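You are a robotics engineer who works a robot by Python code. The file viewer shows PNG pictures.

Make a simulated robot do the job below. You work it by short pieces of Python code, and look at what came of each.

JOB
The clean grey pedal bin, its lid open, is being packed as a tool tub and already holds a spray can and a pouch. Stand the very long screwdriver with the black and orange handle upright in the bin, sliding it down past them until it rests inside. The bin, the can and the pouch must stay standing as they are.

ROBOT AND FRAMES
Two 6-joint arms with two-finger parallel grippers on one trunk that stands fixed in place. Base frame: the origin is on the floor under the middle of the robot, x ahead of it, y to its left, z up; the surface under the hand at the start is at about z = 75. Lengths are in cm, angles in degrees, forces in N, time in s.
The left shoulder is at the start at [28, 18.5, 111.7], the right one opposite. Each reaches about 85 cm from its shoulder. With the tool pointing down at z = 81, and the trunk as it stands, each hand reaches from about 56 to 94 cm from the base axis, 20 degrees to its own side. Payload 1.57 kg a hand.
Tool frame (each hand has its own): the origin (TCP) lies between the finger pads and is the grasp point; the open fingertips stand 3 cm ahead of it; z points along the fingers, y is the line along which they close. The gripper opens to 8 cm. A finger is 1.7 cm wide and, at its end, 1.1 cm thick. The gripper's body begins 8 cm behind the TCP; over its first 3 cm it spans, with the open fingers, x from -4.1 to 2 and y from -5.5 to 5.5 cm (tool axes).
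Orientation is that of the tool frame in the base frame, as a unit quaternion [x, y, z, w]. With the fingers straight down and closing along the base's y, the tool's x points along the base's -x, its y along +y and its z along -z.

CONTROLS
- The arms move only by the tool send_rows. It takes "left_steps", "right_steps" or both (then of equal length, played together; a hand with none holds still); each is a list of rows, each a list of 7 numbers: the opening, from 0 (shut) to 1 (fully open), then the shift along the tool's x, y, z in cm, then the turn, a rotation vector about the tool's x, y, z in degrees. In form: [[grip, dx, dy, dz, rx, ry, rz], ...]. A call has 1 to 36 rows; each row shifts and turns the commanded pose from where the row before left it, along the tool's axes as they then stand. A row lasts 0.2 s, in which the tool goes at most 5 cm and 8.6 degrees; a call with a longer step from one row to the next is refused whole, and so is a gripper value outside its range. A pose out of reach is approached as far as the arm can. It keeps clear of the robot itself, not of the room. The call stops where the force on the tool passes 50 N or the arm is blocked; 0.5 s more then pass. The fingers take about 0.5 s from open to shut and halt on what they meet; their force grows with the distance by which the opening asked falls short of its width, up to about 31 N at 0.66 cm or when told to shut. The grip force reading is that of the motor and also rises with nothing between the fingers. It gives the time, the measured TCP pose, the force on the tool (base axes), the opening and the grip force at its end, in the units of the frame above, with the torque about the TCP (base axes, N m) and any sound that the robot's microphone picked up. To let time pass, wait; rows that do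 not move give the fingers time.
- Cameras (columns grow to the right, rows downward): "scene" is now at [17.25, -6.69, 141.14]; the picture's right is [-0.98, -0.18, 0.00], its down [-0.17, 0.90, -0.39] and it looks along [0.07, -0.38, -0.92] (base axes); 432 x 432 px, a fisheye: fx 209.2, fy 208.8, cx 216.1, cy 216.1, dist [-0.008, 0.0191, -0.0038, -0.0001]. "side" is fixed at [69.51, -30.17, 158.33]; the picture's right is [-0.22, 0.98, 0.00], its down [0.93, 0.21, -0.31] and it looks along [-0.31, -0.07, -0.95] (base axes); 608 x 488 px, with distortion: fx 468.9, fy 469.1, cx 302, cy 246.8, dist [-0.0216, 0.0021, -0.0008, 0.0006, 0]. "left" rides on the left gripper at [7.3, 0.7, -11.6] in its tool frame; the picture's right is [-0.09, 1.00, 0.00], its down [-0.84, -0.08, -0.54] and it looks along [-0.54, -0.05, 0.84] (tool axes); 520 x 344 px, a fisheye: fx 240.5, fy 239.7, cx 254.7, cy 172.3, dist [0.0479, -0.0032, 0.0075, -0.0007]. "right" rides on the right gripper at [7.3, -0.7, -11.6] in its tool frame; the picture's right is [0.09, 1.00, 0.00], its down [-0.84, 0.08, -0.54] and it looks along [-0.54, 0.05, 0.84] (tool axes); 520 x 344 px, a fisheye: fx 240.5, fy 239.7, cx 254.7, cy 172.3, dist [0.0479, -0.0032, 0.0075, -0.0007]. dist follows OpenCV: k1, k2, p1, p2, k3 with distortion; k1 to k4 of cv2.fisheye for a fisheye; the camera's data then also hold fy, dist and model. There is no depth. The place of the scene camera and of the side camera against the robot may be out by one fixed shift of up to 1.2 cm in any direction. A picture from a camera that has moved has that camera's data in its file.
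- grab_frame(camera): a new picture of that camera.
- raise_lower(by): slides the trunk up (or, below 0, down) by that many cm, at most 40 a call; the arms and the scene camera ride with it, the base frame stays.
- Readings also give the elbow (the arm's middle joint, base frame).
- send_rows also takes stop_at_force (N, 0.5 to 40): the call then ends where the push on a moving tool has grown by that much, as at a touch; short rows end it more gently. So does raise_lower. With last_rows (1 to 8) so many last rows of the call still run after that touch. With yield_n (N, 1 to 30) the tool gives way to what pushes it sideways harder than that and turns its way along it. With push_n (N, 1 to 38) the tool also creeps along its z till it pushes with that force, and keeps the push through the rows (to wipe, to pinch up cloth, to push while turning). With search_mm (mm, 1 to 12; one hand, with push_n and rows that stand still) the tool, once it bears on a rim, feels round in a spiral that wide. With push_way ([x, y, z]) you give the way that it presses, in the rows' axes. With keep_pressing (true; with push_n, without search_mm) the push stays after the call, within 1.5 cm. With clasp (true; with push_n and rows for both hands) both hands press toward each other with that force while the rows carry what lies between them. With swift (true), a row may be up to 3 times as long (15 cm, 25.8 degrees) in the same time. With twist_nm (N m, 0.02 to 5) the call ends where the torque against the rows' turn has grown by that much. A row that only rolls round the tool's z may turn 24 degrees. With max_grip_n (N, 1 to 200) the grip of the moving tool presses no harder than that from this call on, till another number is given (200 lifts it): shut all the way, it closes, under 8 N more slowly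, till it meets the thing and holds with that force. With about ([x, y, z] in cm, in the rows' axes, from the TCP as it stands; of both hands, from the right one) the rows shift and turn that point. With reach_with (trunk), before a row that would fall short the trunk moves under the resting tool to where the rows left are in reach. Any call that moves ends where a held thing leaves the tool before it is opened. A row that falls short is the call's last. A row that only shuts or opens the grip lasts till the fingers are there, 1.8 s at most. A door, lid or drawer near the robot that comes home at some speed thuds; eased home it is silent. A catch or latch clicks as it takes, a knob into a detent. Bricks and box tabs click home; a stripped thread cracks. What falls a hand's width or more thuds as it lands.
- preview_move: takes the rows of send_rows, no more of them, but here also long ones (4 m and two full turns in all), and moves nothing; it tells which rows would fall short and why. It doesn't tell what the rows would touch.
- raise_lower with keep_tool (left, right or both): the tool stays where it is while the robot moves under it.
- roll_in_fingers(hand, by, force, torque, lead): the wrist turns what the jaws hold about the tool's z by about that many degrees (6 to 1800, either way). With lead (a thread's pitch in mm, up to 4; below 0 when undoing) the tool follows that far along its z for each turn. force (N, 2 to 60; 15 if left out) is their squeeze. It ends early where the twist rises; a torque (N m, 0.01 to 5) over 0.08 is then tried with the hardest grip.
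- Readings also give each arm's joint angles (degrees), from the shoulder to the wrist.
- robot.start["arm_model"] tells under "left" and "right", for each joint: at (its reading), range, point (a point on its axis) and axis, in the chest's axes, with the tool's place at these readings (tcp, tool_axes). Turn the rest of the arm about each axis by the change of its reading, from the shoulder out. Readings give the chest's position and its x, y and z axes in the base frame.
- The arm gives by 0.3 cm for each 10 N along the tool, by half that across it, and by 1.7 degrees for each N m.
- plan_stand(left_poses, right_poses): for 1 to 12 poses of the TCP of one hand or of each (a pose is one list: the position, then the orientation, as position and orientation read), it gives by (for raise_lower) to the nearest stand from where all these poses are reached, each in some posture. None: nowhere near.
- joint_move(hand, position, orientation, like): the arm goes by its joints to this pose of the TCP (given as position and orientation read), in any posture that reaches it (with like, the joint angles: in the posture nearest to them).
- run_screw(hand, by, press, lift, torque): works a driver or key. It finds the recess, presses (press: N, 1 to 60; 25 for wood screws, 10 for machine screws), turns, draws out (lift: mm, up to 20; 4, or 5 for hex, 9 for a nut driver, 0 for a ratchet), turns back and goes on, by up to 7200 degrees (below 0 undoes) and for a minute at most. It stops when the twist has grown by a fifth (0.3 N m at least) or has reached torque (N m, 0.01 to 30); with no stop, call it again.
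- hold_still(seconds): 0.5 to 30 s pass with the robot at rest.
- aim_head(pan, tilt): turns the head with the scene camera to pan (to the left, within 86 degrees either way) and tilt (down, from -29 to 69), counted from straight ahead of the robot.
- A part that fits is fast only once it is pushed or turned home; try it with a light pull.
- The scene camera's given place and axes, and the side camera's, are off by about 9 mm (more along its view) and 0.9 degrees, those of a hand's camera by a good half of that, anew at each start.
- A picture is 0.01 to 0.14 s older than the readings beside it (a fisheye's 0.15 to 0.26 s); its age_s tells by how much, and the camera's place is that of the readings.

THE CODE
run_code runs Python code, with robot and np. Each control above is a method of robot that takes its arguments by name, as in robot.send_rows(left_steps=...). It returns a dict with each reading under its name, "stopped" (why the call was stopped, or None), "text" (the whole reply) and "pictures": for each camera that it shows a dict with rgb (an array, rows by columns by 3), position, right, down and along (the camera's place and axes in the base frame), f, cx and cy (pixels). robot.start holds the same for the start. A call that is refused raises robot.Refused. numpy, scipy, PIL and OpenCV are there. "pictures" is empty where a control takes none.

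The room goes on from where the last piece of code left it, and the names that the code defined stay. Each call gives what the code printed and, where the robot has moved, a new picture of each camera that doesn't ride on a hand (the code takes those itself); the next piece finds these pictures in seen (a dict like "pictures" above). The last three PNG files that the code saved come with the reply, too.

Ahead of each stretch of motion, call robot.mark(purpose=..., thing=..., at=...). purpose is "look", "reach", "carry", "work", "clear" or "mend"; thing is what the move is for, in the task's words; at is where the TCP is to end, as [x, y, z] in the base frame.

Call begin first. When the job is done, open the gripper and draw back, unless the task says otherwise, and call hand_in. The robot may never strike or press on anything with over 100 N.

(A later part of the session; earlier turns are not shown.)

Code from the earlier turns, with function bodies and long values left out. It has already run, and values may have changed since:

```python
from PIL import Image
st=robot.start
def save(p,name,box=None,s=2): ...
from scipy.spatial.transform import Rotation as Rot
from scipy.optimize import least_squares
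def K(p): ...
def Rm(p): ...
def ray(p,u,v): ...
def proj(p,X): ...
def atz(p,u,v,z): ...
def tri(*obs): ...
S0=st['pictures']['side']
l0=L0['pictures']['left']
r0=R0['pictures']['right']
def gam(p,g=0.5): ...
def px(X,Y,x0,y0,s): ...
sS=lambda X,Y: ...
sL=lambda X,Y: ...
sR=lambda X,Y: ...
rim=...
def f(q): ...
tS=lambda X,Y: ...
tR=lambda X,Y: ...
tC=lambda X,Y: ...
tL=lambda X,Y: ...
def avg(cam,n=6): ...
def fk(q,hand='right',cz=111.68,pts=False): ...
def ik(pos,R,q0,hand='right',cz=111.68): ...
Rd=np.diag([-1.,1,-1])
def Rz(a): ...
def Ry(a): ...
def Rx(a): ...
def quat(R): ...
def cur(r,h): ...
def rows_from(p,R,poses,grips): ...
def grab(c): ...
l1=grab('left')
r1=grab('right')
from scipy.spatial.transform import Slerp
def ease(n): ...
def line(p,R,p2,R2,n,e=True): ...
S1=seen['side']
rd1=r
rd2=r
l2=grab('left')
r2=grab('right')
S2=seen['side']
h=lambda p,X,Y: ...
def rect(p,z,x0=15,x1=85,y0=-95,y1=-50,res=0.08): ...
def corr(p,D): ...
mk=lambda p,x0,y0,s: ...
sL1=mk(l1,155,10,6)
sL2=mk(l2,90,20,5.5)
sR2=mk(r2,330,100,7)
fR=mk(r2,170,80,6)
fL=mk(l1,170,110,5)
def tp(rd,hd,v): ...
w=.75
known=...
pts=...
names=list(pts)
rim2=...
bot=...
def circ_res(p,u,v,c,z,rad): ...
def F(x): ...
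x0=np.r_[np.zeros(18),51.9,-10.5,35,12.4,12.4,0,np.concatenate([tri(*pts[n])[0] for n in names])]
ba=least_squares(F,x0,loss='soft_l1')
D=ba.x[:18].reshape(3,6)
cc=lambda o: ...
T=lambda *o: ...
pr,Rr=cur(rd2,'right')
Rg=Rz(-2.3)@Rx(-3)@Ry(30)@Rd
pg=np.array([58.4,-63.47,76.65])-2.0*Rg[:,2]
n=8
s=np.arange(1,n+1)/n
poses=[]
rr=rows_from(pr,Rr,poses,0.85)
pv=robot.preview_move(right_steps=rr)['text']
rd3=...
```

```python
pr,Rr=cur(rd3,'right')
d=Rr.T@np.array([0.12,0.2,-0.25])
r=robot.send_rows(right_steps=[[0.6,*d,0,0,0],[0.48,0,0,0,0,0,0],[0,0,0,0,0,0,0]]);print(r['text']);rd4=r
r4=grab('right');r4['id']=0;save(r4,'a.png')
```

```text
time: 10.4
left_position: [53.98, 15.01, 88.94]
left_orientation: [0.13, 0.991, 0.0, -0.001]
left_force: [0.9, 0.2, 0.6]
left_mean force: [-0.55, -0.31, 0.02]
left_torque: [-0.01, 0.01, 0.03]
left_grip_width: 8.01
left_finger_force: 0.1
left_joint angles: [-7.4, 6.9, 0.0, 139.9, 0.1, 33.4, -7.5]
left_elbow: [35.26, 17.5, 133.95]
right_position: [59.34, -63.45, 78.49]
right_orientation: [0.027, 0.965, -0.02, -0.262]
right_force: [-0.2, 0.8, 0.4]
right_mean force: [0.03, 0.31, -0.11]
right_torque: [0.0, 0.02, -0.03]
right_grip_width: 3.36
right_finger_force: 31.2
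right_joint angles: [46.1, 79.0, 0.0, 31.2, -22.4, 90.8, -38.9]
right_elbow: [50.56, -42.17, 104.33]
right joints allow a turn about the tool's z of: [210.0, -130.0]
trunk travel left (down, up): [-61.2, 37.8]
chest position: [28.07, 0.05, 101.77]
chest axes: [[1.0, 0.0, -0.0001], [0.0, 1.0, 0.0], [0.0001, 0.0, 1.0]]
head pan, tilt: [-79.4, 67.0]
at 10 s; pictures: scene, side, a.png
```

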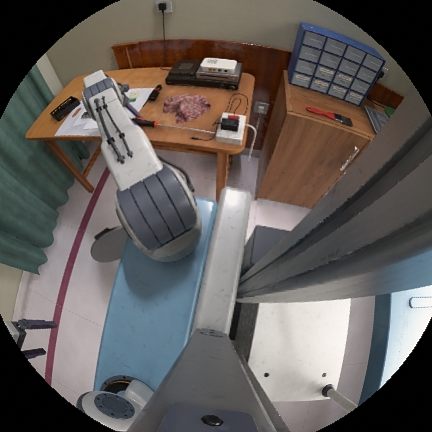

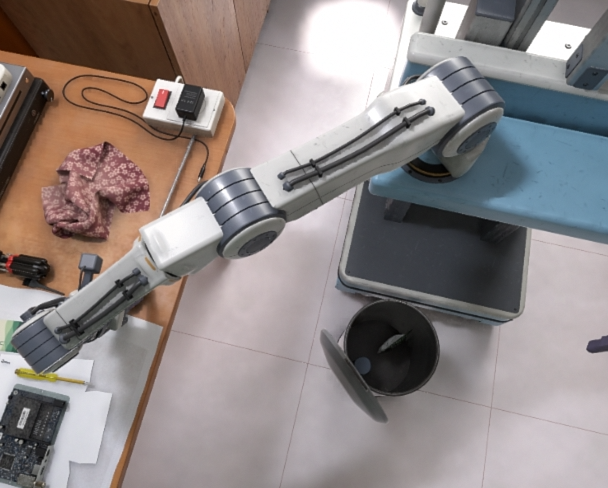

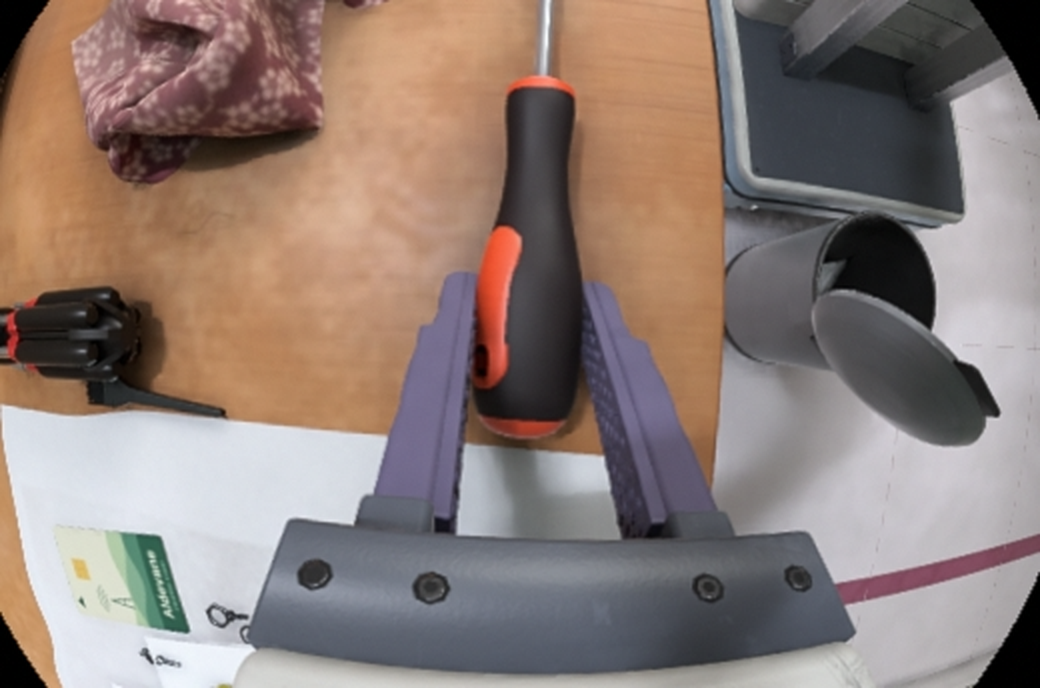

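```python
p4,R4=cur(rd4,'right')
tipT=R4.T@(np.array([26.0,-62.2,75.5])-p4);endT=R4.T@(np.array([62.3,-63.62,76.8])-p4)
print(tipT,endT)
Bc=np.array([52,-10.5])
def pose_for(tip,lean,az):
    a=(endT-tipT)/np.linalg.norm(endT-tipT);y=np.array([0,1.,0]);y=y-a*(a@y);y/=np.linalg.norm(y)
    A=np.stack([np.cross(y,a),y,a],1);W=Rz(az)@Ry(lean)
    R=W@A.T;return np.array(tip,float)-R@tipT,R
AZ=45;dv=np.array([np.cos(np.radians(AZ)),np.sin(np.radians(AZ))])
txy=Bc+3.5*dv
CZ=101.77
q=[-9,100,0,100,-30,-60,-20]
for z,lean in((42,25),(40,20),(38,15),(30,12),(20,10),(10,8),(2,8),(2,12)):
    p,R=pose_for([*txy,z],lean,AZ);q,e=ik(p,R,q,cz=CZ);print(z,lean,p,q,round(e,2),fk(q,cz=CZ,pts=True)[2][[3,5]].ravel(),'cam',p+R@[7.3,-.7,-11.6])
pe,Re=pose_for([*txy,41],22,AZ);qe,_=ik(pe,Re,q,cz=CZ)
pL=p4+[0.6,2.0,9];RL=R4;qL,e=ik(pL,RL,rd4['right_joint angles'],cz=CZ);print(qL,e,qe)
for t in np.linspace(0,1,15):
    q=qL+(qe-qL)*t;p,R,P=fk(q,cz=CZ,pts=True);print(round(t,2),p,'tip',p+R@tipT,'wrist',P[5])
```

```text
[27.29  0.02 19.42] [-3.41  0.04 -0.04]
42 25 [63.35  0.79 73.07] [-21.86  47.63   0.   135.17 -21.62 -35.21  -1.82] 0.0 [ 52.81  -8.58 121.31  54.79  -7.8   92.02] cam [55.07 -8.47 78.91]
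40 20 [61.4  -1.16 72.05] [-17.9   52.37   0.   141.12 -21.34 -49.96  -7.91] 0.0 [ 54.88  -9.85 119.04  51.7  -10.88  89.87] cam [ 52.8  -10.75  76.78]
38 15 [59.4  -3.16 70.77] [-12.53  59.81   0.   145.21 -23.71 -64.84 -14.47] 0.0 [ 57.52 -11.96 115.24  48.64 -13.95  87.33] cam [ 50.54 -13.01  74.36]
30 12 [58.18 -4.38 63.09] [ -8.36  78.86   0.   136.5  -26.08 -76.2  -20.78] 0.0 [ 60.64 -13.72 104.65  46.82 -15.77  78.83] cam [ 49.2  -14.35  65.98]
20 10 [57.36 -5.2  53.25] [ -5.07  97.54   0.   118.97 -29.   -78.18 -22.91] 0.0 [ 60.05 -15.68  93.96  45.62 -16.97  68.42] cam [ 48.32 -15.23  55.68]
10 8 [56.54 -6.02 43.37] [ -1.3  114.83   0.    96.16 -33.19 -74.23 -21.64] 0.0 [ 56.39 -17.87  84.76  44.43 -18.16  57.95] cam [ 47.44 -16.11  45.32]
2 8 [56.54 -6.02 35.37] [ -1.3  128.74   0.    72.09 -35.27 -65.81 -15.56] 0.0 [ 51.47 -17.98  78.45  44.43 -18.16  49.95] cam [ 47.44 -16.11  37.32]
2 12 [58.18 -4.38 35.09] [ -8.37 125.88   0.    72.05 -29.3  -60.73 -12.09] 0.0 [ 52.35 -14.94  79.65  46.82 -15.77  50.83] cam [ 49.2  -14.35  37.98]
[ 44.41  66.7    0.    39.34 -21.92  95.33 -39.11] 1.3216076293180175e-06 [-19.63  49.72   0.   139.09 -21.21 -43.73  -5.38]
0.0 [ 59.94 -61.45  87.49] tip [ 26.6 -60.2  84.5] wrist [ 71.33 -60.91 106.89]
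0.07 [ 63.88 -59.28  84.61] tip [ 30.84 -61.65  79.64] wrist [ 73.92 -56.79 104.59]
0.14 [ 67.56 -56.36  81.86] tip [ 35.35 -62.18  74.75] wrist [ 75.88 -52.34 102.37]
0.21 [ 70.85 -52.74  79.27] tip [ 39.97 -61.73  69.91] wrist [ 77.16 -47.67 100.26]
0.29 [ 73.62 -48.5   76.89] tip [ 44.52 -60.25  65.17] wrist [ 77.75 -42.88  98.28]
0.36 [ 75.75 -43.73  74.77] tip [ 48.82 -57.75  60.62] wrist [ 77.64 -38.1   96.47]
0.43 [ 77.16 -38.56  72.94] tip [ 52.67 -54.26  56.34] wrist [ 76.85 -33.41  94.84]
0.5 [ 77.79 -33.13  71.46] tip [ 55.92 -49.89  52.41] wrist [ 75.41 -28.93  93.43]
0.57 [ 77.62 -27.6   70.34] tip [ 58.42 -44.75  48.92] wrist [ 73.38 -24.75  92.26]
0.64 [ 76.65 -22.12  69.64] tip [ 60.06 -39.02  45.94] wrist [ 70.81 -20.95  91.33]
0.71 [ 74.92 -16.86  69.35] tip [ 60.76 -32.87  43.56] wrist [ 67.78 -17.6   90.68]
0.79 [ 72.5  -11.94  69.51] tip [ 60.51 -26.5   41.83] wrist [ 64.38 -14.77  90.31]
0.86 [69.49 -7.49 70.12] tip [ 59.33 -20.11  40.81] wrist [ 60.71 -12.48  90.23]
0.93 [66.01 -3.61 71.18] tip [ 57.28 -13.9   40.52] wrist [ 56.86 -10.78  90.45]
1.0 [62.19 -0.37 72.69] tip [54.47 -8.03 41.  ] wrist [52.94 -9.65 90.98]
at 10 s; pictures: none, as the robot has not moved
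```

```python
from scipy.special import comb
def dbox(X,lo,hi):
    d=np.maximum(np.array(lo)-X,X-np.array(hi));return np.linalg.norm(np.maximum(d,0),axis=1)+np.minimum(d.max(1),0)
ln=np.array([0.75,-0.66,0]);ln/=np.linalg.norm(ln);lc=np.array([62.3,-19.9,48])
def dlid(X):
    v=X-lc;a=v@ln;rr_=np.linalg.norm(v-np.outer(a,ln),axis=1)
    d=np.stack([np.abs(a)-1.5,rr_-13.5],1);return np.linalg.norm(np.maximum(d,0),axis=1)+np.minimum(d.max(1),0)
bodyT=np.vstack([tipT+(endT-tipT)*t for t in np.linspace(0,1,10)]+[[7.3,-.7,-11.6],[0,0,-10],[0,0,-22]])
def clear(p,R):
    X=p+bodyT@R.T
    return np.stack([dbox(X,[15,-120,0],[140,-55,75]),dlid(X),dbox(X,[0,-28,74],[39,28,110]),dbox(X,[39.5,-23,0],[64.5,2,34.5])])
pL=p4+[0.6,1.0,9];qL,e=ik(pL,RL,rd4['right_joint angles'],cz=CZ)
pe,Re=pose_for([*txy,41],22,AZ);qe,_=ik(pe,Re,qe,cz=CZ)
idx=[0,1,3,4,5,6];NC=3;ts=np.linspace(0,1,22)
def bez(x,ts):
    C=np.array([qL+(qe-qL)*k/(NC+1) for k in range(NC+2)]);C[1:-1][:,idx]+=x.reshape(NC,6)
    Bm=np.stack([comb(NC+1,k)*ts**k*(1-ts)**(NC+1-k) for k in range(NC+2)],1);return Bm@C
def G(x):
    Q=bez(x,ts);PR=[fk(q,cz=CZ) for q in Q];res=[]
    for (p,R),q in zip(PR,Q):
        c_=clear(p,R);res+=list((3*np.maximum(np.array([8,8,7,6])[:,None]-c_,0)).ravel());res.append(max(0,q[3]-142));res.append(max(0,30-q[3]))
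    P=np.array([p for p,R in PR]);Tp=np.array([p+R@tipT for p,R in PR])
    res+=list(np.diff(P,axis=0).ravel())+list(.7*np.diff(Tp,axis=0).ravel())+list(.35*np.diff(Q,axis=0).ravel())
    return np.array(res)
x0=np.zeros((NC,6));x0[:,1]=-20;x0[:,2]=25;x0[:,4]=15
import time;t0=time.time()
op=least_squares(G,x0.ravel(),max_nfev=30);print(time.time()-t0,op.cost)
for t,q in zip(ts,bez(op.x,ts)):
    p,R,P=fk(q,cz=CZ,pts=True);print(round(t,2),q[idx].round(0),p,'tip',p+R@tipT,clear(p,R).min(1).round(0))
```

```text
1.106612205505371 305.3044000524075
0.0 [ 45.  70.  33. -22.  98. -41.] [ 59.94 -62.45  87.49] tip [ 26.6 -61.2  84.5] [ 9. 44. 33. 64.]
0.05 [ 43.  67.  42. -21.  96. -38.] [ 60.72 -59.37  86.51] tip [ 27.33 -58.02  84.18] [ 9. 41. 30. 61.]
0.1 [ 40.  64.  50. -19.  92. -34.] [ 61.39 -56.31  85.55] tip [ 27.97 -55.2   83.57] [ 9. 38. 27. 59.]
0.14 [ 37.  61.  58. -18.  88. -31.] [ 61.98 -53.23  84.6 ] tip [ 28.54 -52.64  82.63] [ 8. 35. 25. 57.]
0.19 [ 34.  58.  66. -17.  83. -29.] [ 62.5  -50.1   83.67] tip [ 29.08 -50.25  81.34] [ 8. 33. 22. 54.]
0.24 [ 31.  55.  73. -16.  78. -26.] [ 62.96 -46.92  82.76] tip [ 29.61 -47.96  79.73] [ 8. 30. 20. 52.]
0.29 [ 28.  53.  80. -15.  72. -23.] [ 63.35 -43.67  81.87] tip [ 30.16 -45.73  77.83] [10. 27. 17. 49.]
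0.33 [ 24.  50.  87. -15.  67. -21.] [ 63.66 -40.37  81.02] tip [ 30.74 -43.51  75.68] [12. 24. 15. 46.]
0.38 [ 21.  48.  93. -14.  60. -19.] [ 63.88 -37.03  80.22] tip [ 31.38 -41.3   73.34] [14. 21. 12. 43.]
0.43 [ 17.  45.  99. -13.  54. -16.] [ 64.   -33.67  79.47] tip [ 32.08 -39.08  70.84] [16. 19. 10. 40.]
0.48 [ 13.  43. 105. -12.  47. -14.] [ 64.   -30.33  78.77] tip [ 32.88 -36.85  68.24] [18. 16.  8. 37.]
0.52 [  9.  41. 111. -12.  40. -12.] [ 63.91 -27.04  78.13] tip [ 33.79 -34.61  65.57] [20. 14.  8. 34.]
0.57 [  5.  40. 116. -11.  33. -10.] [ 63.72 -23.84  77.54] tip [ 34.84 -32.37  62.87] [23. 12.  9. 30.]
0.62 [  1.  39. 120. -11.  25.  -8.] [ 63.47 -20.76  76.99] tip [ 36.06 -30.13  60.17] [25. 10. 11. 27.]
0.67 [ -3.  38. 125. -11.  18.  -6.] [ 63.18 -17.8   76.48] tip [ 37.48 -27.88  57.51] [27.  9. 13. 24.]
0.71 [ -7.  37. 128. -11.  10.  -4.] [ 62.89 -14.98  76.  ] tip [ 39.13 -25.6   54.91] [29.  8. 15. 21.]
0.76 [-10.  37. 132. -11.   2.  -3.] [ 62.64 -12.29  75.54] tip [ 41.06 -23.25  52.38] [32.  8. 16. 18.]
0.81 [-14.  38. 135. -12.  -6.  -2.] [62.44 -9.71 75.07] tip [ 43.26 -20.77  49.94] [34.  8. 15. 15.]
0.86 [-16.  40. 137. -13. -15.  -2.] [62.31 -7.22 74.58] tip [ 45.74 -18.09  47.58] [37.  9. 15. 13.]
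0.9 [-18.  42. 138. -15. -24.  -2.] [62.25 -4.81 74.03] tip [ 48.48 -15.13  45.29] [40. 10. 14. 11.]
0.95 [-19.  45. 139. -18. -34.  -3.] [62.22 -2.51 73.41] tip [ 51.41 -11.8   43.09] [43. 11. 14.  9.]
1.0 [-20.  50. 139. -21. -44.  -5.] [62.19 -0.37 72.69] tip [54.47 -8.03 41.  ] [45. 12. 14.  6.]
at 10 s; pictures: none, as the robot has not moved
```

```python
carry=[fk(q,cz=CZ) for q in bez(op.x,ease(28))]
lift=line(p4,R4,pL,R4,6)
print(robot.preview_move(right_steps=rows_from(p4,R4,lift+carry,0))['text'])
robot.mark(purpose='carry',thing='very long screwdriver, to the grey pedal bin',at=[58.2,-4.4,35.1])
r=robot.send_rows(right_steps=rows_from(p4,R4,lift,0));print(r['text']);rd5=r
r5=grab('right');r5['id']=0;save(r5,'a.png')
```

```text
every row is in reach
time: 12.1
left_position: [53.98, 15.01, 88.94]
left_orientation: [0.13, 0.991, 0.0, -0.001]
left_force: [-1.0, 0.4, -0.4]
left_torque: [-0.02, 0.0, 0.0]
left_grip_width: 8.01
left_finger_force: 0.0
left_joint angles: [-7.4, 6.9, 0.0, 139.9, 0.1, 33.4, -7.5]
left_elbow: [35.26, 17.5, 133.95]
right_position: [59.89, -62.37, 87.45]
right_orientation: [0.027, 0.965, -0.02, -0.26]
right_force: [-0.2, 0.1, -1.4]
right_torque: [-0.01, -0.15, 0.03]
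right_grip_width: 3.36
right_finger_force: 30.6
right_joint angles: [45.0, 69.3, 0.0, 33.8, -22.0, 97.6, -40.6]
right_elbow: [50.92, -41.21, 110.08]
right joints allow a turn about the tool's z of: [210.0, -130.0]
trunk travel left (down, up): [-61.2, 37.8]
chest position: [28.07, 0.05, 101.77]
chest axes: [[1.0, 0.0, -0.0001], [0.0, 1.0, 0.0001], [0.0001, -0.0001, 1.0]]
head pan, tilt: [-79.4, 67.0]
at 12 s; pictures: scene, side, a.png
```

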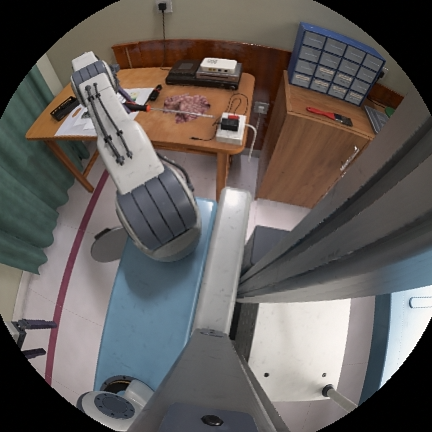

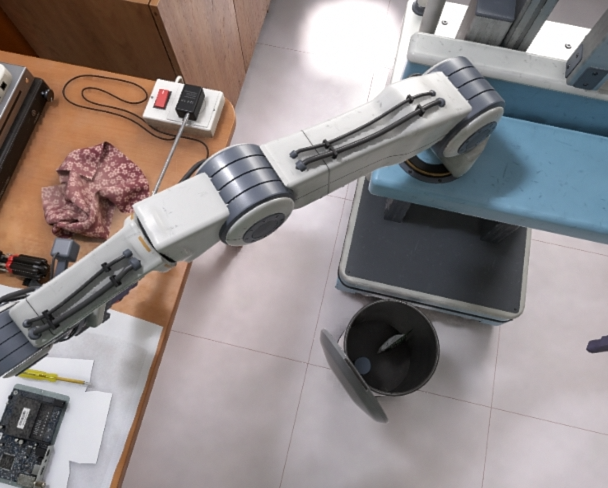

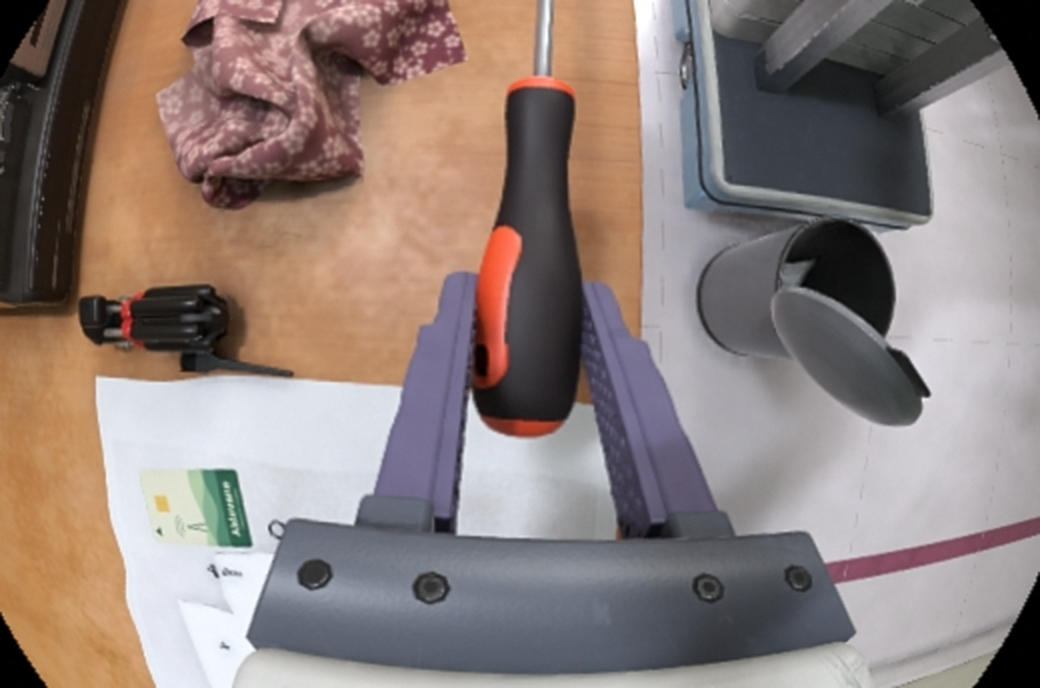

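```python
S5=seen['side'];S5['id']=2;C5=seen['scene']
p5,R5=cur(rd5,'right');print('pred tip side',proj(corr(S5,D),p5+R5@tipT))
rr=rows_from(pL,R4,carry,0)
print(np.linalg.norm(np.array(rr)[:,1:4],axis=1).max(),np.linalg.norm(np.array(rr)[:,4:],axis=1).max())
pv=robot.preview_move(right_steps=rr)['text'];print(pv)
from PIL import ImageDraw
def over(p,name,box,s,X,g=.6):
    im=Image.fromarray(gam(p,g).astype(np.uint8)).crop(box);im=im.resize((int(im.width*s),int(im.height*s)),Image.LANCZOS);d=ImageDraw.Draw(im)
    for u,v in (proj(corr(p,D),X)+.5-box[:2])*s: d.ellipse([u-4,v-4,u+4,v+4],outline=(0,255,0))
    im.save(name)
if pv.startswith('every'):
    r=robot.send_rows(right_steps=rr);print(r['text']);rd6=r
    r6=grab('right');r6['id']=0;l6=grab('left');l6['id']=1
    p6,R6=cur(r,'right');print(p6+R6@tipT)
    over(S5,'a.png',(140,80,230,170),8,[p5+R5@tipT],1)
    over(l6,'b.png',(60,20,300,240),4.5,[p6+R6@tipT,p6+R6@endT,[*txy,2]]);save(r6,'c.png')
```

```text
pred tip side [[189.15 111.15]]
3.8196958161617416 5.607848630205523
every row is in reach
time: 18.2
left_position: [53.98, 15.01, 88.94]
left_orientation: [0.13, 0.991, 0.0, -0.001]
left_force: [0.1, 0.3, 0.4]
left_torque: [-0.01, -0.01, -0.03]
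left_grip_width: 8.01
left_finger_force: 0.0
left_joint angles: [-7.4, 6.9, 0.0, 139.9, 0.1, 33.4, -7.5]
left_elbow: [35.26, 17.5, 133.95]
right_position: [62.07, -0.33, 72.47]
right_orientation: [-0.364, 0.879, 0.118, 0.285]
right_force: [0.1, 0.0, -1.3]
right_torque: [0.03, -0.02, 0.0]
right_grip_width: 3.37
right_finger_force: 31.1
right_joint angles: [-19.5, 50.1, 0.0, 139.2, -21.1, -44.5, -5.7]
right_elbow: [54.08, -9.09, 119.78]
right joints allow a turn about the tool's z of: [170.0, -160.0]
trunk travel left (down, up): [-61.2, 37.8]
chest position: [28.07, 0.06, 101.77]
chest axes: [[1.0, 0.0, -0.0001], [0.0, 1.0, 0.0], [0.0001, 0.0, 1.0]]
head pan, tilt: [-79.4, 67.0]
[54.49 -7.88 40.73]
at 18 s; pictures: scene, side, a.png, b.png, c.png
```

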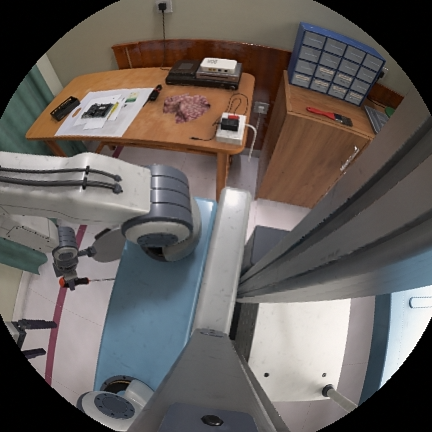

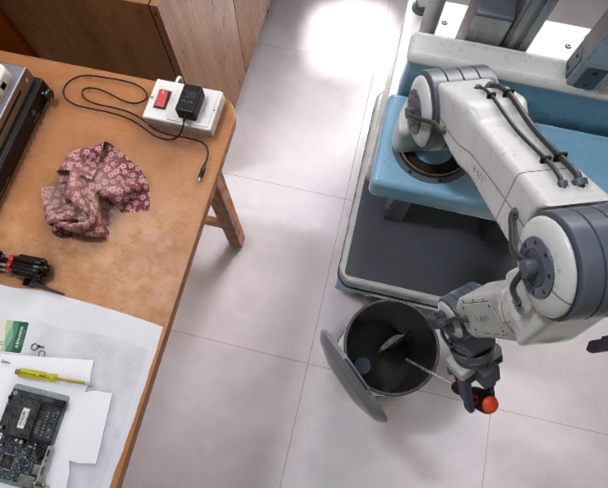

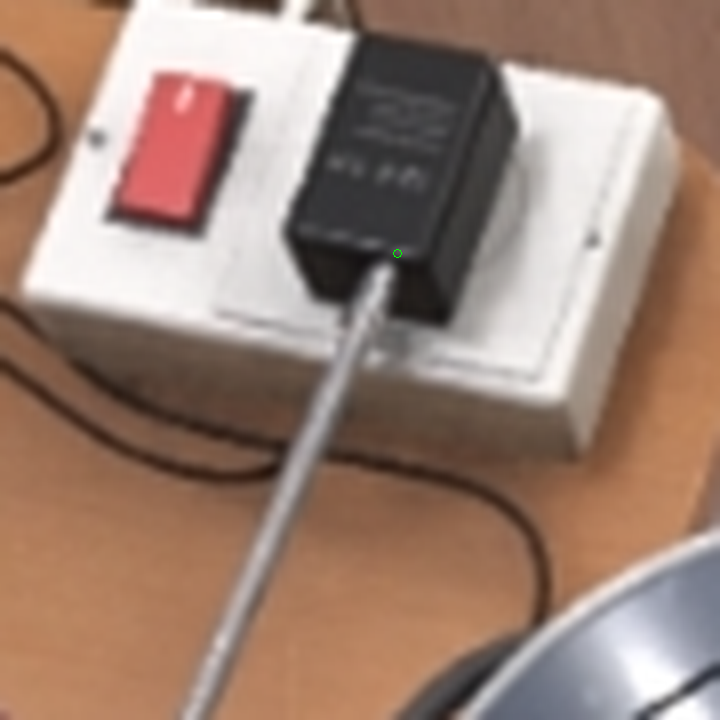

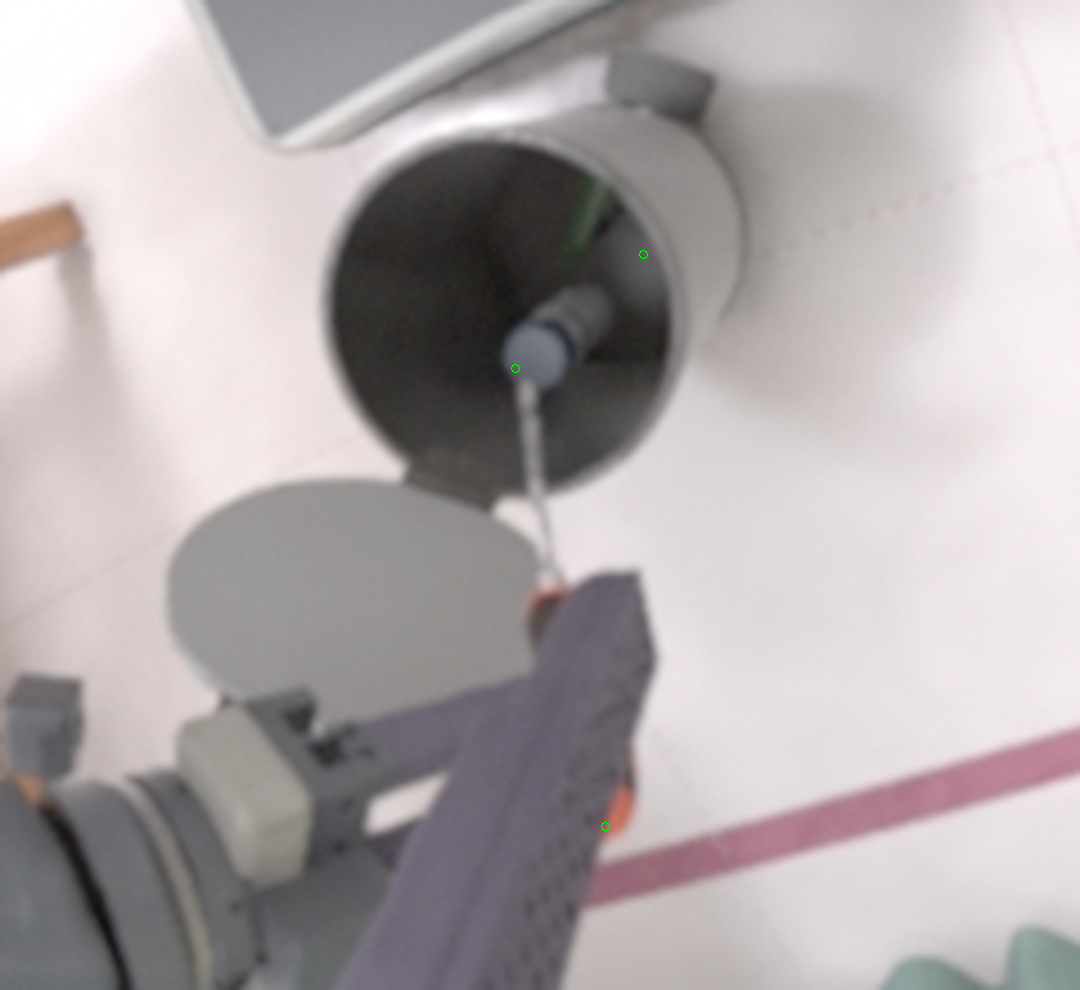

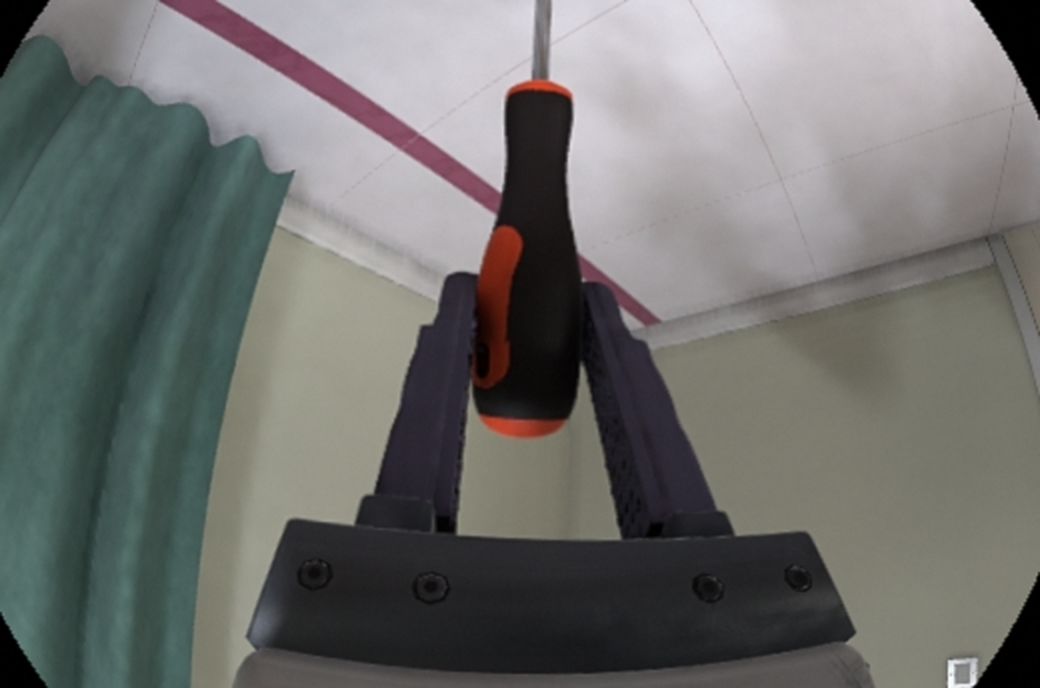

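```python
S6=seen['side'];S6['id']=2;C6=seen['scene']
ang=np.radians(np.arange(0,360,20))
circ=lambda z,rad:np.stack([Bc[0]+rad*np.cos(ang),Bc[1]+rad*np.sin(ang),np.full(len(ang),z)],1)
over(S6,'a.png',(335,285,515,425),7,np.vstack([[p6+R6@tipT,p6+R6@endT,[*txy,2],[*txy,18]],circ(33.6,12.5),circ(1.5,11.7)]),.5)
over(l1,'b.png',(180,25,295,140),8,np.vstack([[[*txy,2],[*txy,18]],circ(33.6,12.5),circ(1.5,11.7)]),.45)
```

```text
at 18 s; pictures: a.png, b.png
```

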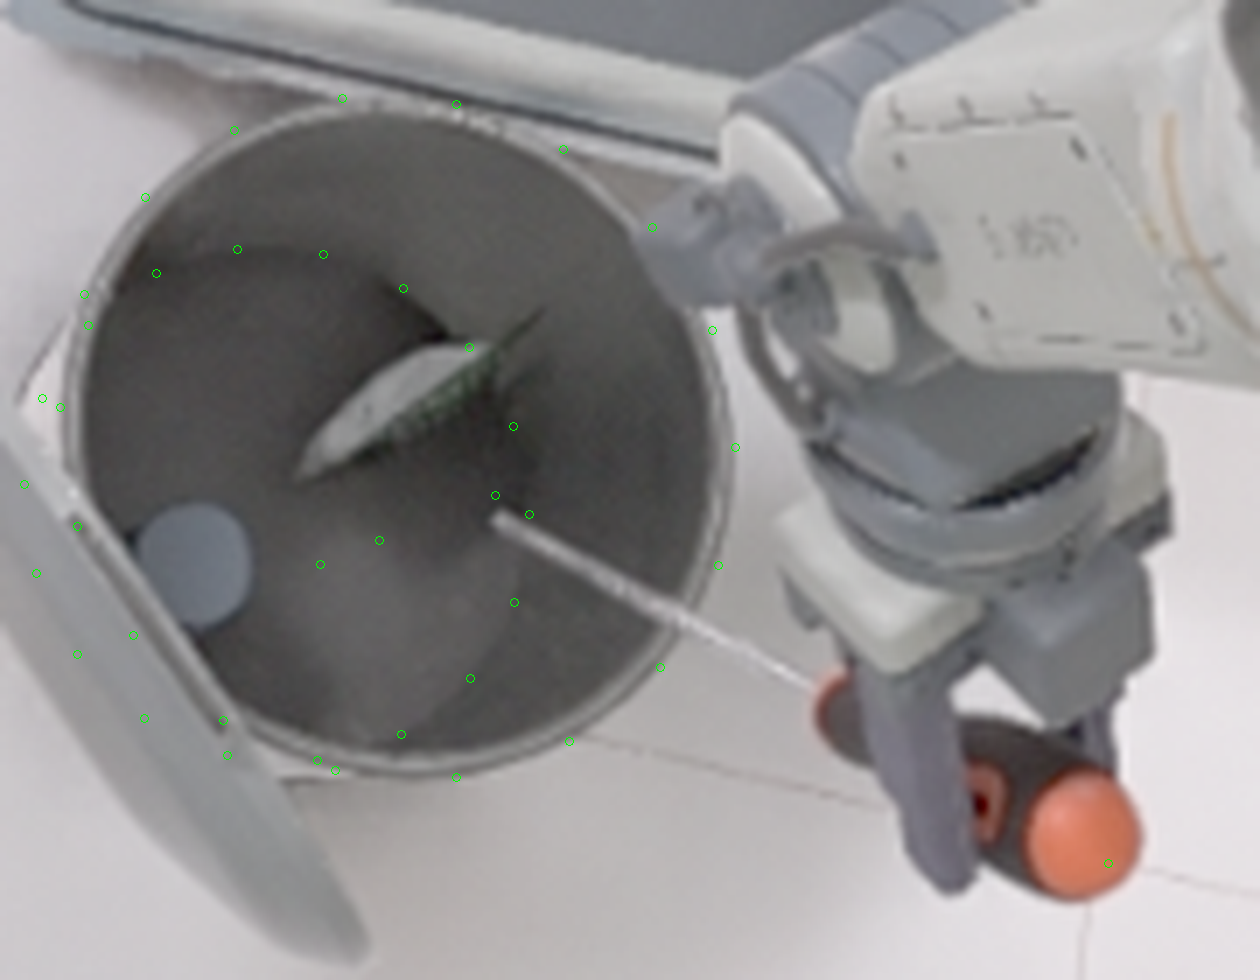

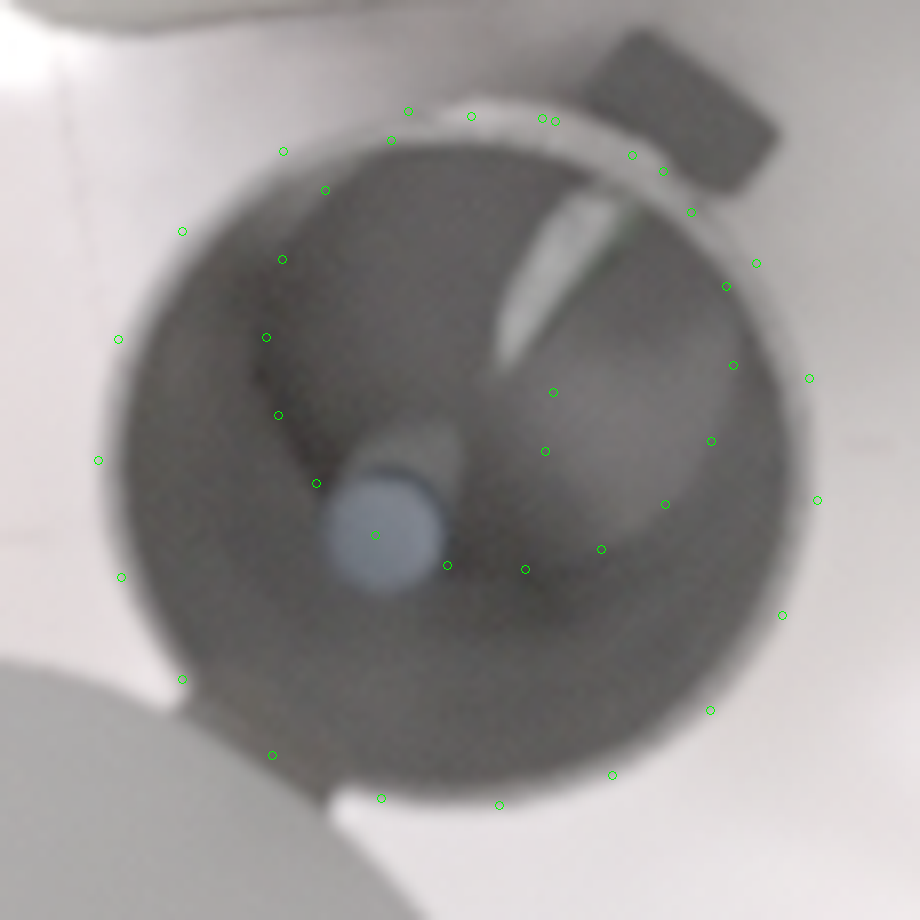

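```python
s6=mk(S6,335,285,7);L6=mk(l6,60,20,4.5)
tipW,e=T(s6(492,514),L6(524,375));print('tip',tipW,e,R6.T@(tipW-p6),tipT)
print('pouch in',T(s6(297,477),mk(l1,180,25,8)(503,372)),T(s6(297,477),mk(l1,180,25,8)(503,372),L6(570,262)))
print('end',atz(*cc(s6(1100,845)),(p6+R6@endT)[2]),p6+R6@endT)
print('inner rim',[np.linalg.norm(atz(*cc(s6(*a)),33.6)[:2]-Bc).round(2) for a in((710,450),(400,755),(400,115),(88,440),(620,670),(560,720))])
print('floor centre', [atz(*cc(s6(*a)),1.5)[:2] for a in((260,247),(535,500),(470,675),(390,740),(150,255))])
tipT_old=tipT.copy();tn=R6.T@(tipW-p6);tn*=np.linalg.norm(tipT)/np.linalg.norm(tn)
tipT=0.75*tn+0.25*tipT_old;print(tipT)
AZ=36;dv=np.array([np.cos(np.radians(AZ)),np.sin(np.radians(AZ))]);txy=Bc+2.7*dv
from scipy.interpolate import PchipInterpolator as PC
t6=p6+R6@tipT;a6=R6@(endT-tipT);lean6=np.degrees(np.arccos(a6[2]/np.linalg.norm(a6)));print(t6,lean6,np.degrees(np.arctan2(a6[1],a6[0])))
key=np.array([[4.5,*(Bc+2.75*dv),10.3,AZ],[18,*(Bc+3.8*dv),12,38],[30,*(Bc+4*dv),16,41],[t6[2],t6[0],t6[1],lean6,45]])
sp=PC(key[:,0],key[:,1:]);down=[]
for s in ease(20):
    z=t6[2]+(4.5-t6[2])*s;x,y,le,az=sp(z);down.append(pose_for([x,y,z],le,az))
rr=rows_from(p6,R6,down,0);print(np.array(rr))
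q=rd6['right_joint angles']
for p,R in down[1::3]:
    q,e=ik(p,R,q,cz=CZ);P=fk(q,cz=CZ,pts=True)[2];cam=p+R@[7.3,-.7,-11.6];print(p,q.round(0),'wr',P[5],'cam',cam,np.linalg.norm(cam[:2]-Bc).round(1),dlid(np.array([P[5],P[4],P[3],(P[4]+P[5])/2])))
print(robot.preview_move(right_steps=rows_from(p6,R6,down+[pose_for([*txy,0],10.3,AZ),pose_for([*txy,0],13.5,AZ)],0))['text'])
```

```text
tip [55.1 -7.8 40.2] [0.02, 0.02] [27.2  -0.35 20.14] [27.29  0.02 19.42]
pouch in (array([ 51.92, -10.35,   8.92]), [0.44, 0.44]) (array([ 51.85, -10.71,  12.33]), [0.48, 0.93, 0.53])
end [63.61  1.39 74.5 ] [63.98  1.64 74.5 ]
inner rim [np.float64(11.53), np.float64(11.64), np.float64(11.78), np.float64(11.52), np.float64(11.52), np.float64(11.68)]
floor centre [array([ 40.65, -13.48]), array([49.26,  1.17]), array([57.69, -0.41]), array([61.35, -3.46]), array([ 42.23, -18.49])]
[27.01 -0.26 19.81]
[55.   -7.76 40.58] 20.961444720723446 46.31602624380256
[[ 0.    0.2  -0.31  0.15 -0.2  -0.13  0.48]
 [ 0.    0.58 -0.11  0.42  0.19 -0.4   0.26]
 [ 0.    0.92 -0.16  0.66  0.3  -0.61  0.4 ]
 [ 0.    1.22 -0.2   0.87  0.38 -0.79  0.5 ]
 [ 0.    1.49 -0.21  1.05  0.45 -0.91  0.57]
 [ 0.    1.71 -0.21  1.21  0.49 -0.98  0.6 ]
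 [ 0.    1.88 -0.18  1.34  0.5  -1.    0.59]
 [ 0.    2.02 -0.13  1.43  0.49 -1.01  0.56]
 [ 0.    2.14 -0.1   1.47  0.48 -1.03  0.53]
 [ 0.    2.19 -0.08  1.5   0.46 -0.96  0.49]
 [ 0.    2.18 -0.07  1.54  0.41 -0.79  0.43]
 [ 0.    2.09 -0.06  1.58  0.36 -0.56  0.36]
 [ 0.    2.03 -0.05  1.49  0.32 -0.46  0.32]
 [ 0.    1.94 -0.05  1.37  0.28 -0.39  0.27]
 [ 0.    1.77 -0.04  1.23  0.23 -0.3   0.23]
 [ 0.    1.55 -0.03  1.08  0.18 -0.21  0.18]
 [ 0.    1.28 -0.03  0.9   0.14 -0.13  0.13]
 [ 0.    0.96 -0.02  0.69  0.09 -0.06  0.09]
 [ 0.    0.61 -0.01  0.44  0.05 -0.02  0.05]
 [ 0.    0.21 -0.    0.16  0.02 -0.01  0.02]]
[62.15 -0.84 71.55] [-18.  53.   0. 139. -21. -47.  -6.] wr [ 52.7  -10.3   89.65] cam [ 53.54 -10.29  76.54] 1.6 [30.63 48.78 58.51 39.51]
[61.56 -2.15 67.3 ] [-16.  63.   0. 137. -20. -57. -10.] wr [ 51.29 -11.78  84.85] cam [ 52.51 -11.45  71.77] 1.1 [26.33 42.97 52.77 34.26]
[60.56 -3.67 60.64] [-13.  79.   0. 130. -19. -69. -13.] wr [ 49.23 -13.46  77.44] cam [ 50.98 -12.73  64.44] 2.5 [20.49 34.12 43.77 26.45]
[59.35 -4.91 52.9 ] [-11.  95.   0. 118. -20. -75. -15.] wr [ 47.07 -14.78  68.96] cam [ 49.33 -13.74  56.06] 4.2 [15.72 25.01 34.37 18.7 ]
[58.51 -5.69 45.47] [-10. 109.   0. 103. -20. -75. -14.] wr [ 45.68 -15.51  61.14] cam [ 48.22 -14.33  48.31] 5.4 [13.98 18.15 27.16 13.57]
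[57.84 -6.26 39.92] [ -9. 119.   0.  89. -21. -72. -13.] wr [ 44.74 -16.    55.41] cam [ 47.41 -14.77  42.6 ] 6.3 [14.26 14.28 22.75 11.85]
[57.61 -6.44 37.73] [ -8. 123.   0.  83. -21. -70. -12.] wr [ 44.46 -16.14  53.2 ] cam [ 47.15 -14.91  40.4 ] 6.6 [14.37 13.22 21.37 11.78]
right hand would fall short: row 20, 21 (row 20: the arm would meet the robot's body; short by 0.3 cm and 0.0 degrees; the last pose is in reach with the trunk moved by -5.0 cm; with reach_with the robot looks for a place from which the rows are in reach)
at 18 s; pictures: scene, side
```

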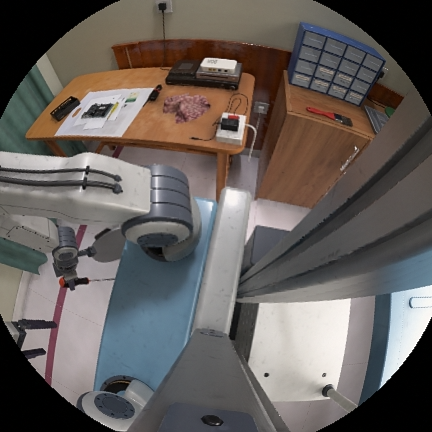

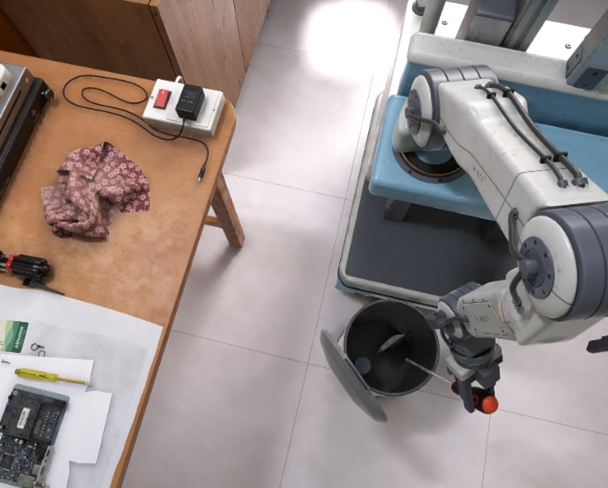

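```python
robot.mark(purpose='carry',thing='very long screwdriver, down into the grey pedal bin',at=[58.5,-5.8,34.5])
r=robot.raise_lower(by=-10);rd7=r;print(r['stopped'],r['right_position'],r['right_force'],r['chest position'])
CZ=r['chest position'][2];p7,R7=cur(r,'right')
t7=p7+R7@tipT;a7=R7@(endT-tipT);lean7=np.degrees(np.arccos(a7[2]/np.linalg.norm(a7)));az7=np.degrees(np.arctan2(a7[1],a7[0]));print(t7,lean7,az7)
key=np.array([[5,*(Bc+2.8*dv),10.3,AZ],[17,*(Bc+3.8*dv),13.5,40],[t7[2],t7[0],t7[1],lean7,az7]])
sp=PC(key[:,0],key[:,1:]);down=[]
for s in ease(16):
    z=t7[2]+(5-t7[2])*s;x,y,le,az=sp(z);down.append(pose_for([x,y,z],le,az))
rr=rows_from(p7,R7,down,0)
for p,R in down[::3]:
    t=p+R@tipT;a=R@(endT-tipT);X=t+a*(34-t[2])/a[2];print(t,'radial at rim',np.linalg.norm(X[:2]-Bc).round(1))
pv=robot.preview_move(right_steps=rows_from(p7,R7,down+[pose_for([*txy,0],10.3,AZ),pose_for([*txy,0],13.5,AZ)],0))['text'];print(pv)
if pv.startswith('every') and not r['stopped']:
    r=robot.send_rows(right_steps=rr);print(r['text']);rd8=r
    r8=grab('right');r8['id']=0;l8=grab('left');l8['id']=1;S8=grab('side');S8['id']=2
    p8,R8=cur(r,'right');print(p8+R8@tipT)
    over(S8,'a.png',(315,270,495,430),6,[p8+R8@tipT,p8+R8@endT],.5)
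    over(l8,'b.png',(90,20,260,170),6,[p8+R8@tipT,p8+R8@endT],.5);save(r8,'c.png')
```

```text
None [62.12, -0.45, 62.68] [-0.2, 0.7, -1.6] [28.05, 0.07, 91.68]
[55.05 -7.88 30.79] 20.961444720723446 46.31602624380256
[55.05 -7.88 30.5 ] radial at rim 5.3
[55.07 -7.96 26.76] radial at rim 6.4
[55.07 -8.15 20.3 ] radial at rim 7.5
[54.96 -8.42 13.16] radial at rim 8.1
[54.5  -8.72  7.38] radial at rim 8.1
[54.27 -8.85  5.  ] radial at rim 8.1
every row is in reach
time: 23.6
left_position: [54.11, 15.21, 78.93]
left_orientation: [0.13, 0.991, 0.0, -0.001]
left_force: [0.3, 0.4, -0.2]
left_torque: [-0.02, 0.02, 0.01]
left_grip_width: 8.01
left_finger_force: 0.1
left_joint angles: [-7.4, 7.0, 0.0, 139.9, 0.1, 33.4, -7.5]
left_elbow: [35.53, 17.41, 123.92]
right_position: [57.78, -6.41, 38.12]
right_orientation: [-0.284, 0.875, 0.122, 0.373]
right_force: [-0.1, -0.1, -1.0]
right_torque: [0.01, -0.01, -0.01]
right_grip_width: 3.37
right_finger_force: 31.5
right_joint angles: [-8.4, 105.1, 0.0, 110.2, -20.0, -78.7, -15.8]
right_elbow: [58.7, -13.93, 79.56]
right joints allow a turn about the tool's z of: [180.0, -150.0]
trunk travel left (down, up): [-51.2, 47.8]
chest position: [28.05, 0.07, 91.67]
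chest axes: [[1.0, 0.0, -0.0001], [0.0, 1.0, 0.0], [0.0001, 0.0, 1.0]]
head pan, tilt: [-79.4, 67.0]
[54.34 -9.16  4.91]
at 24 s; pictures: scene, side, a.png, b.png, c.png
```

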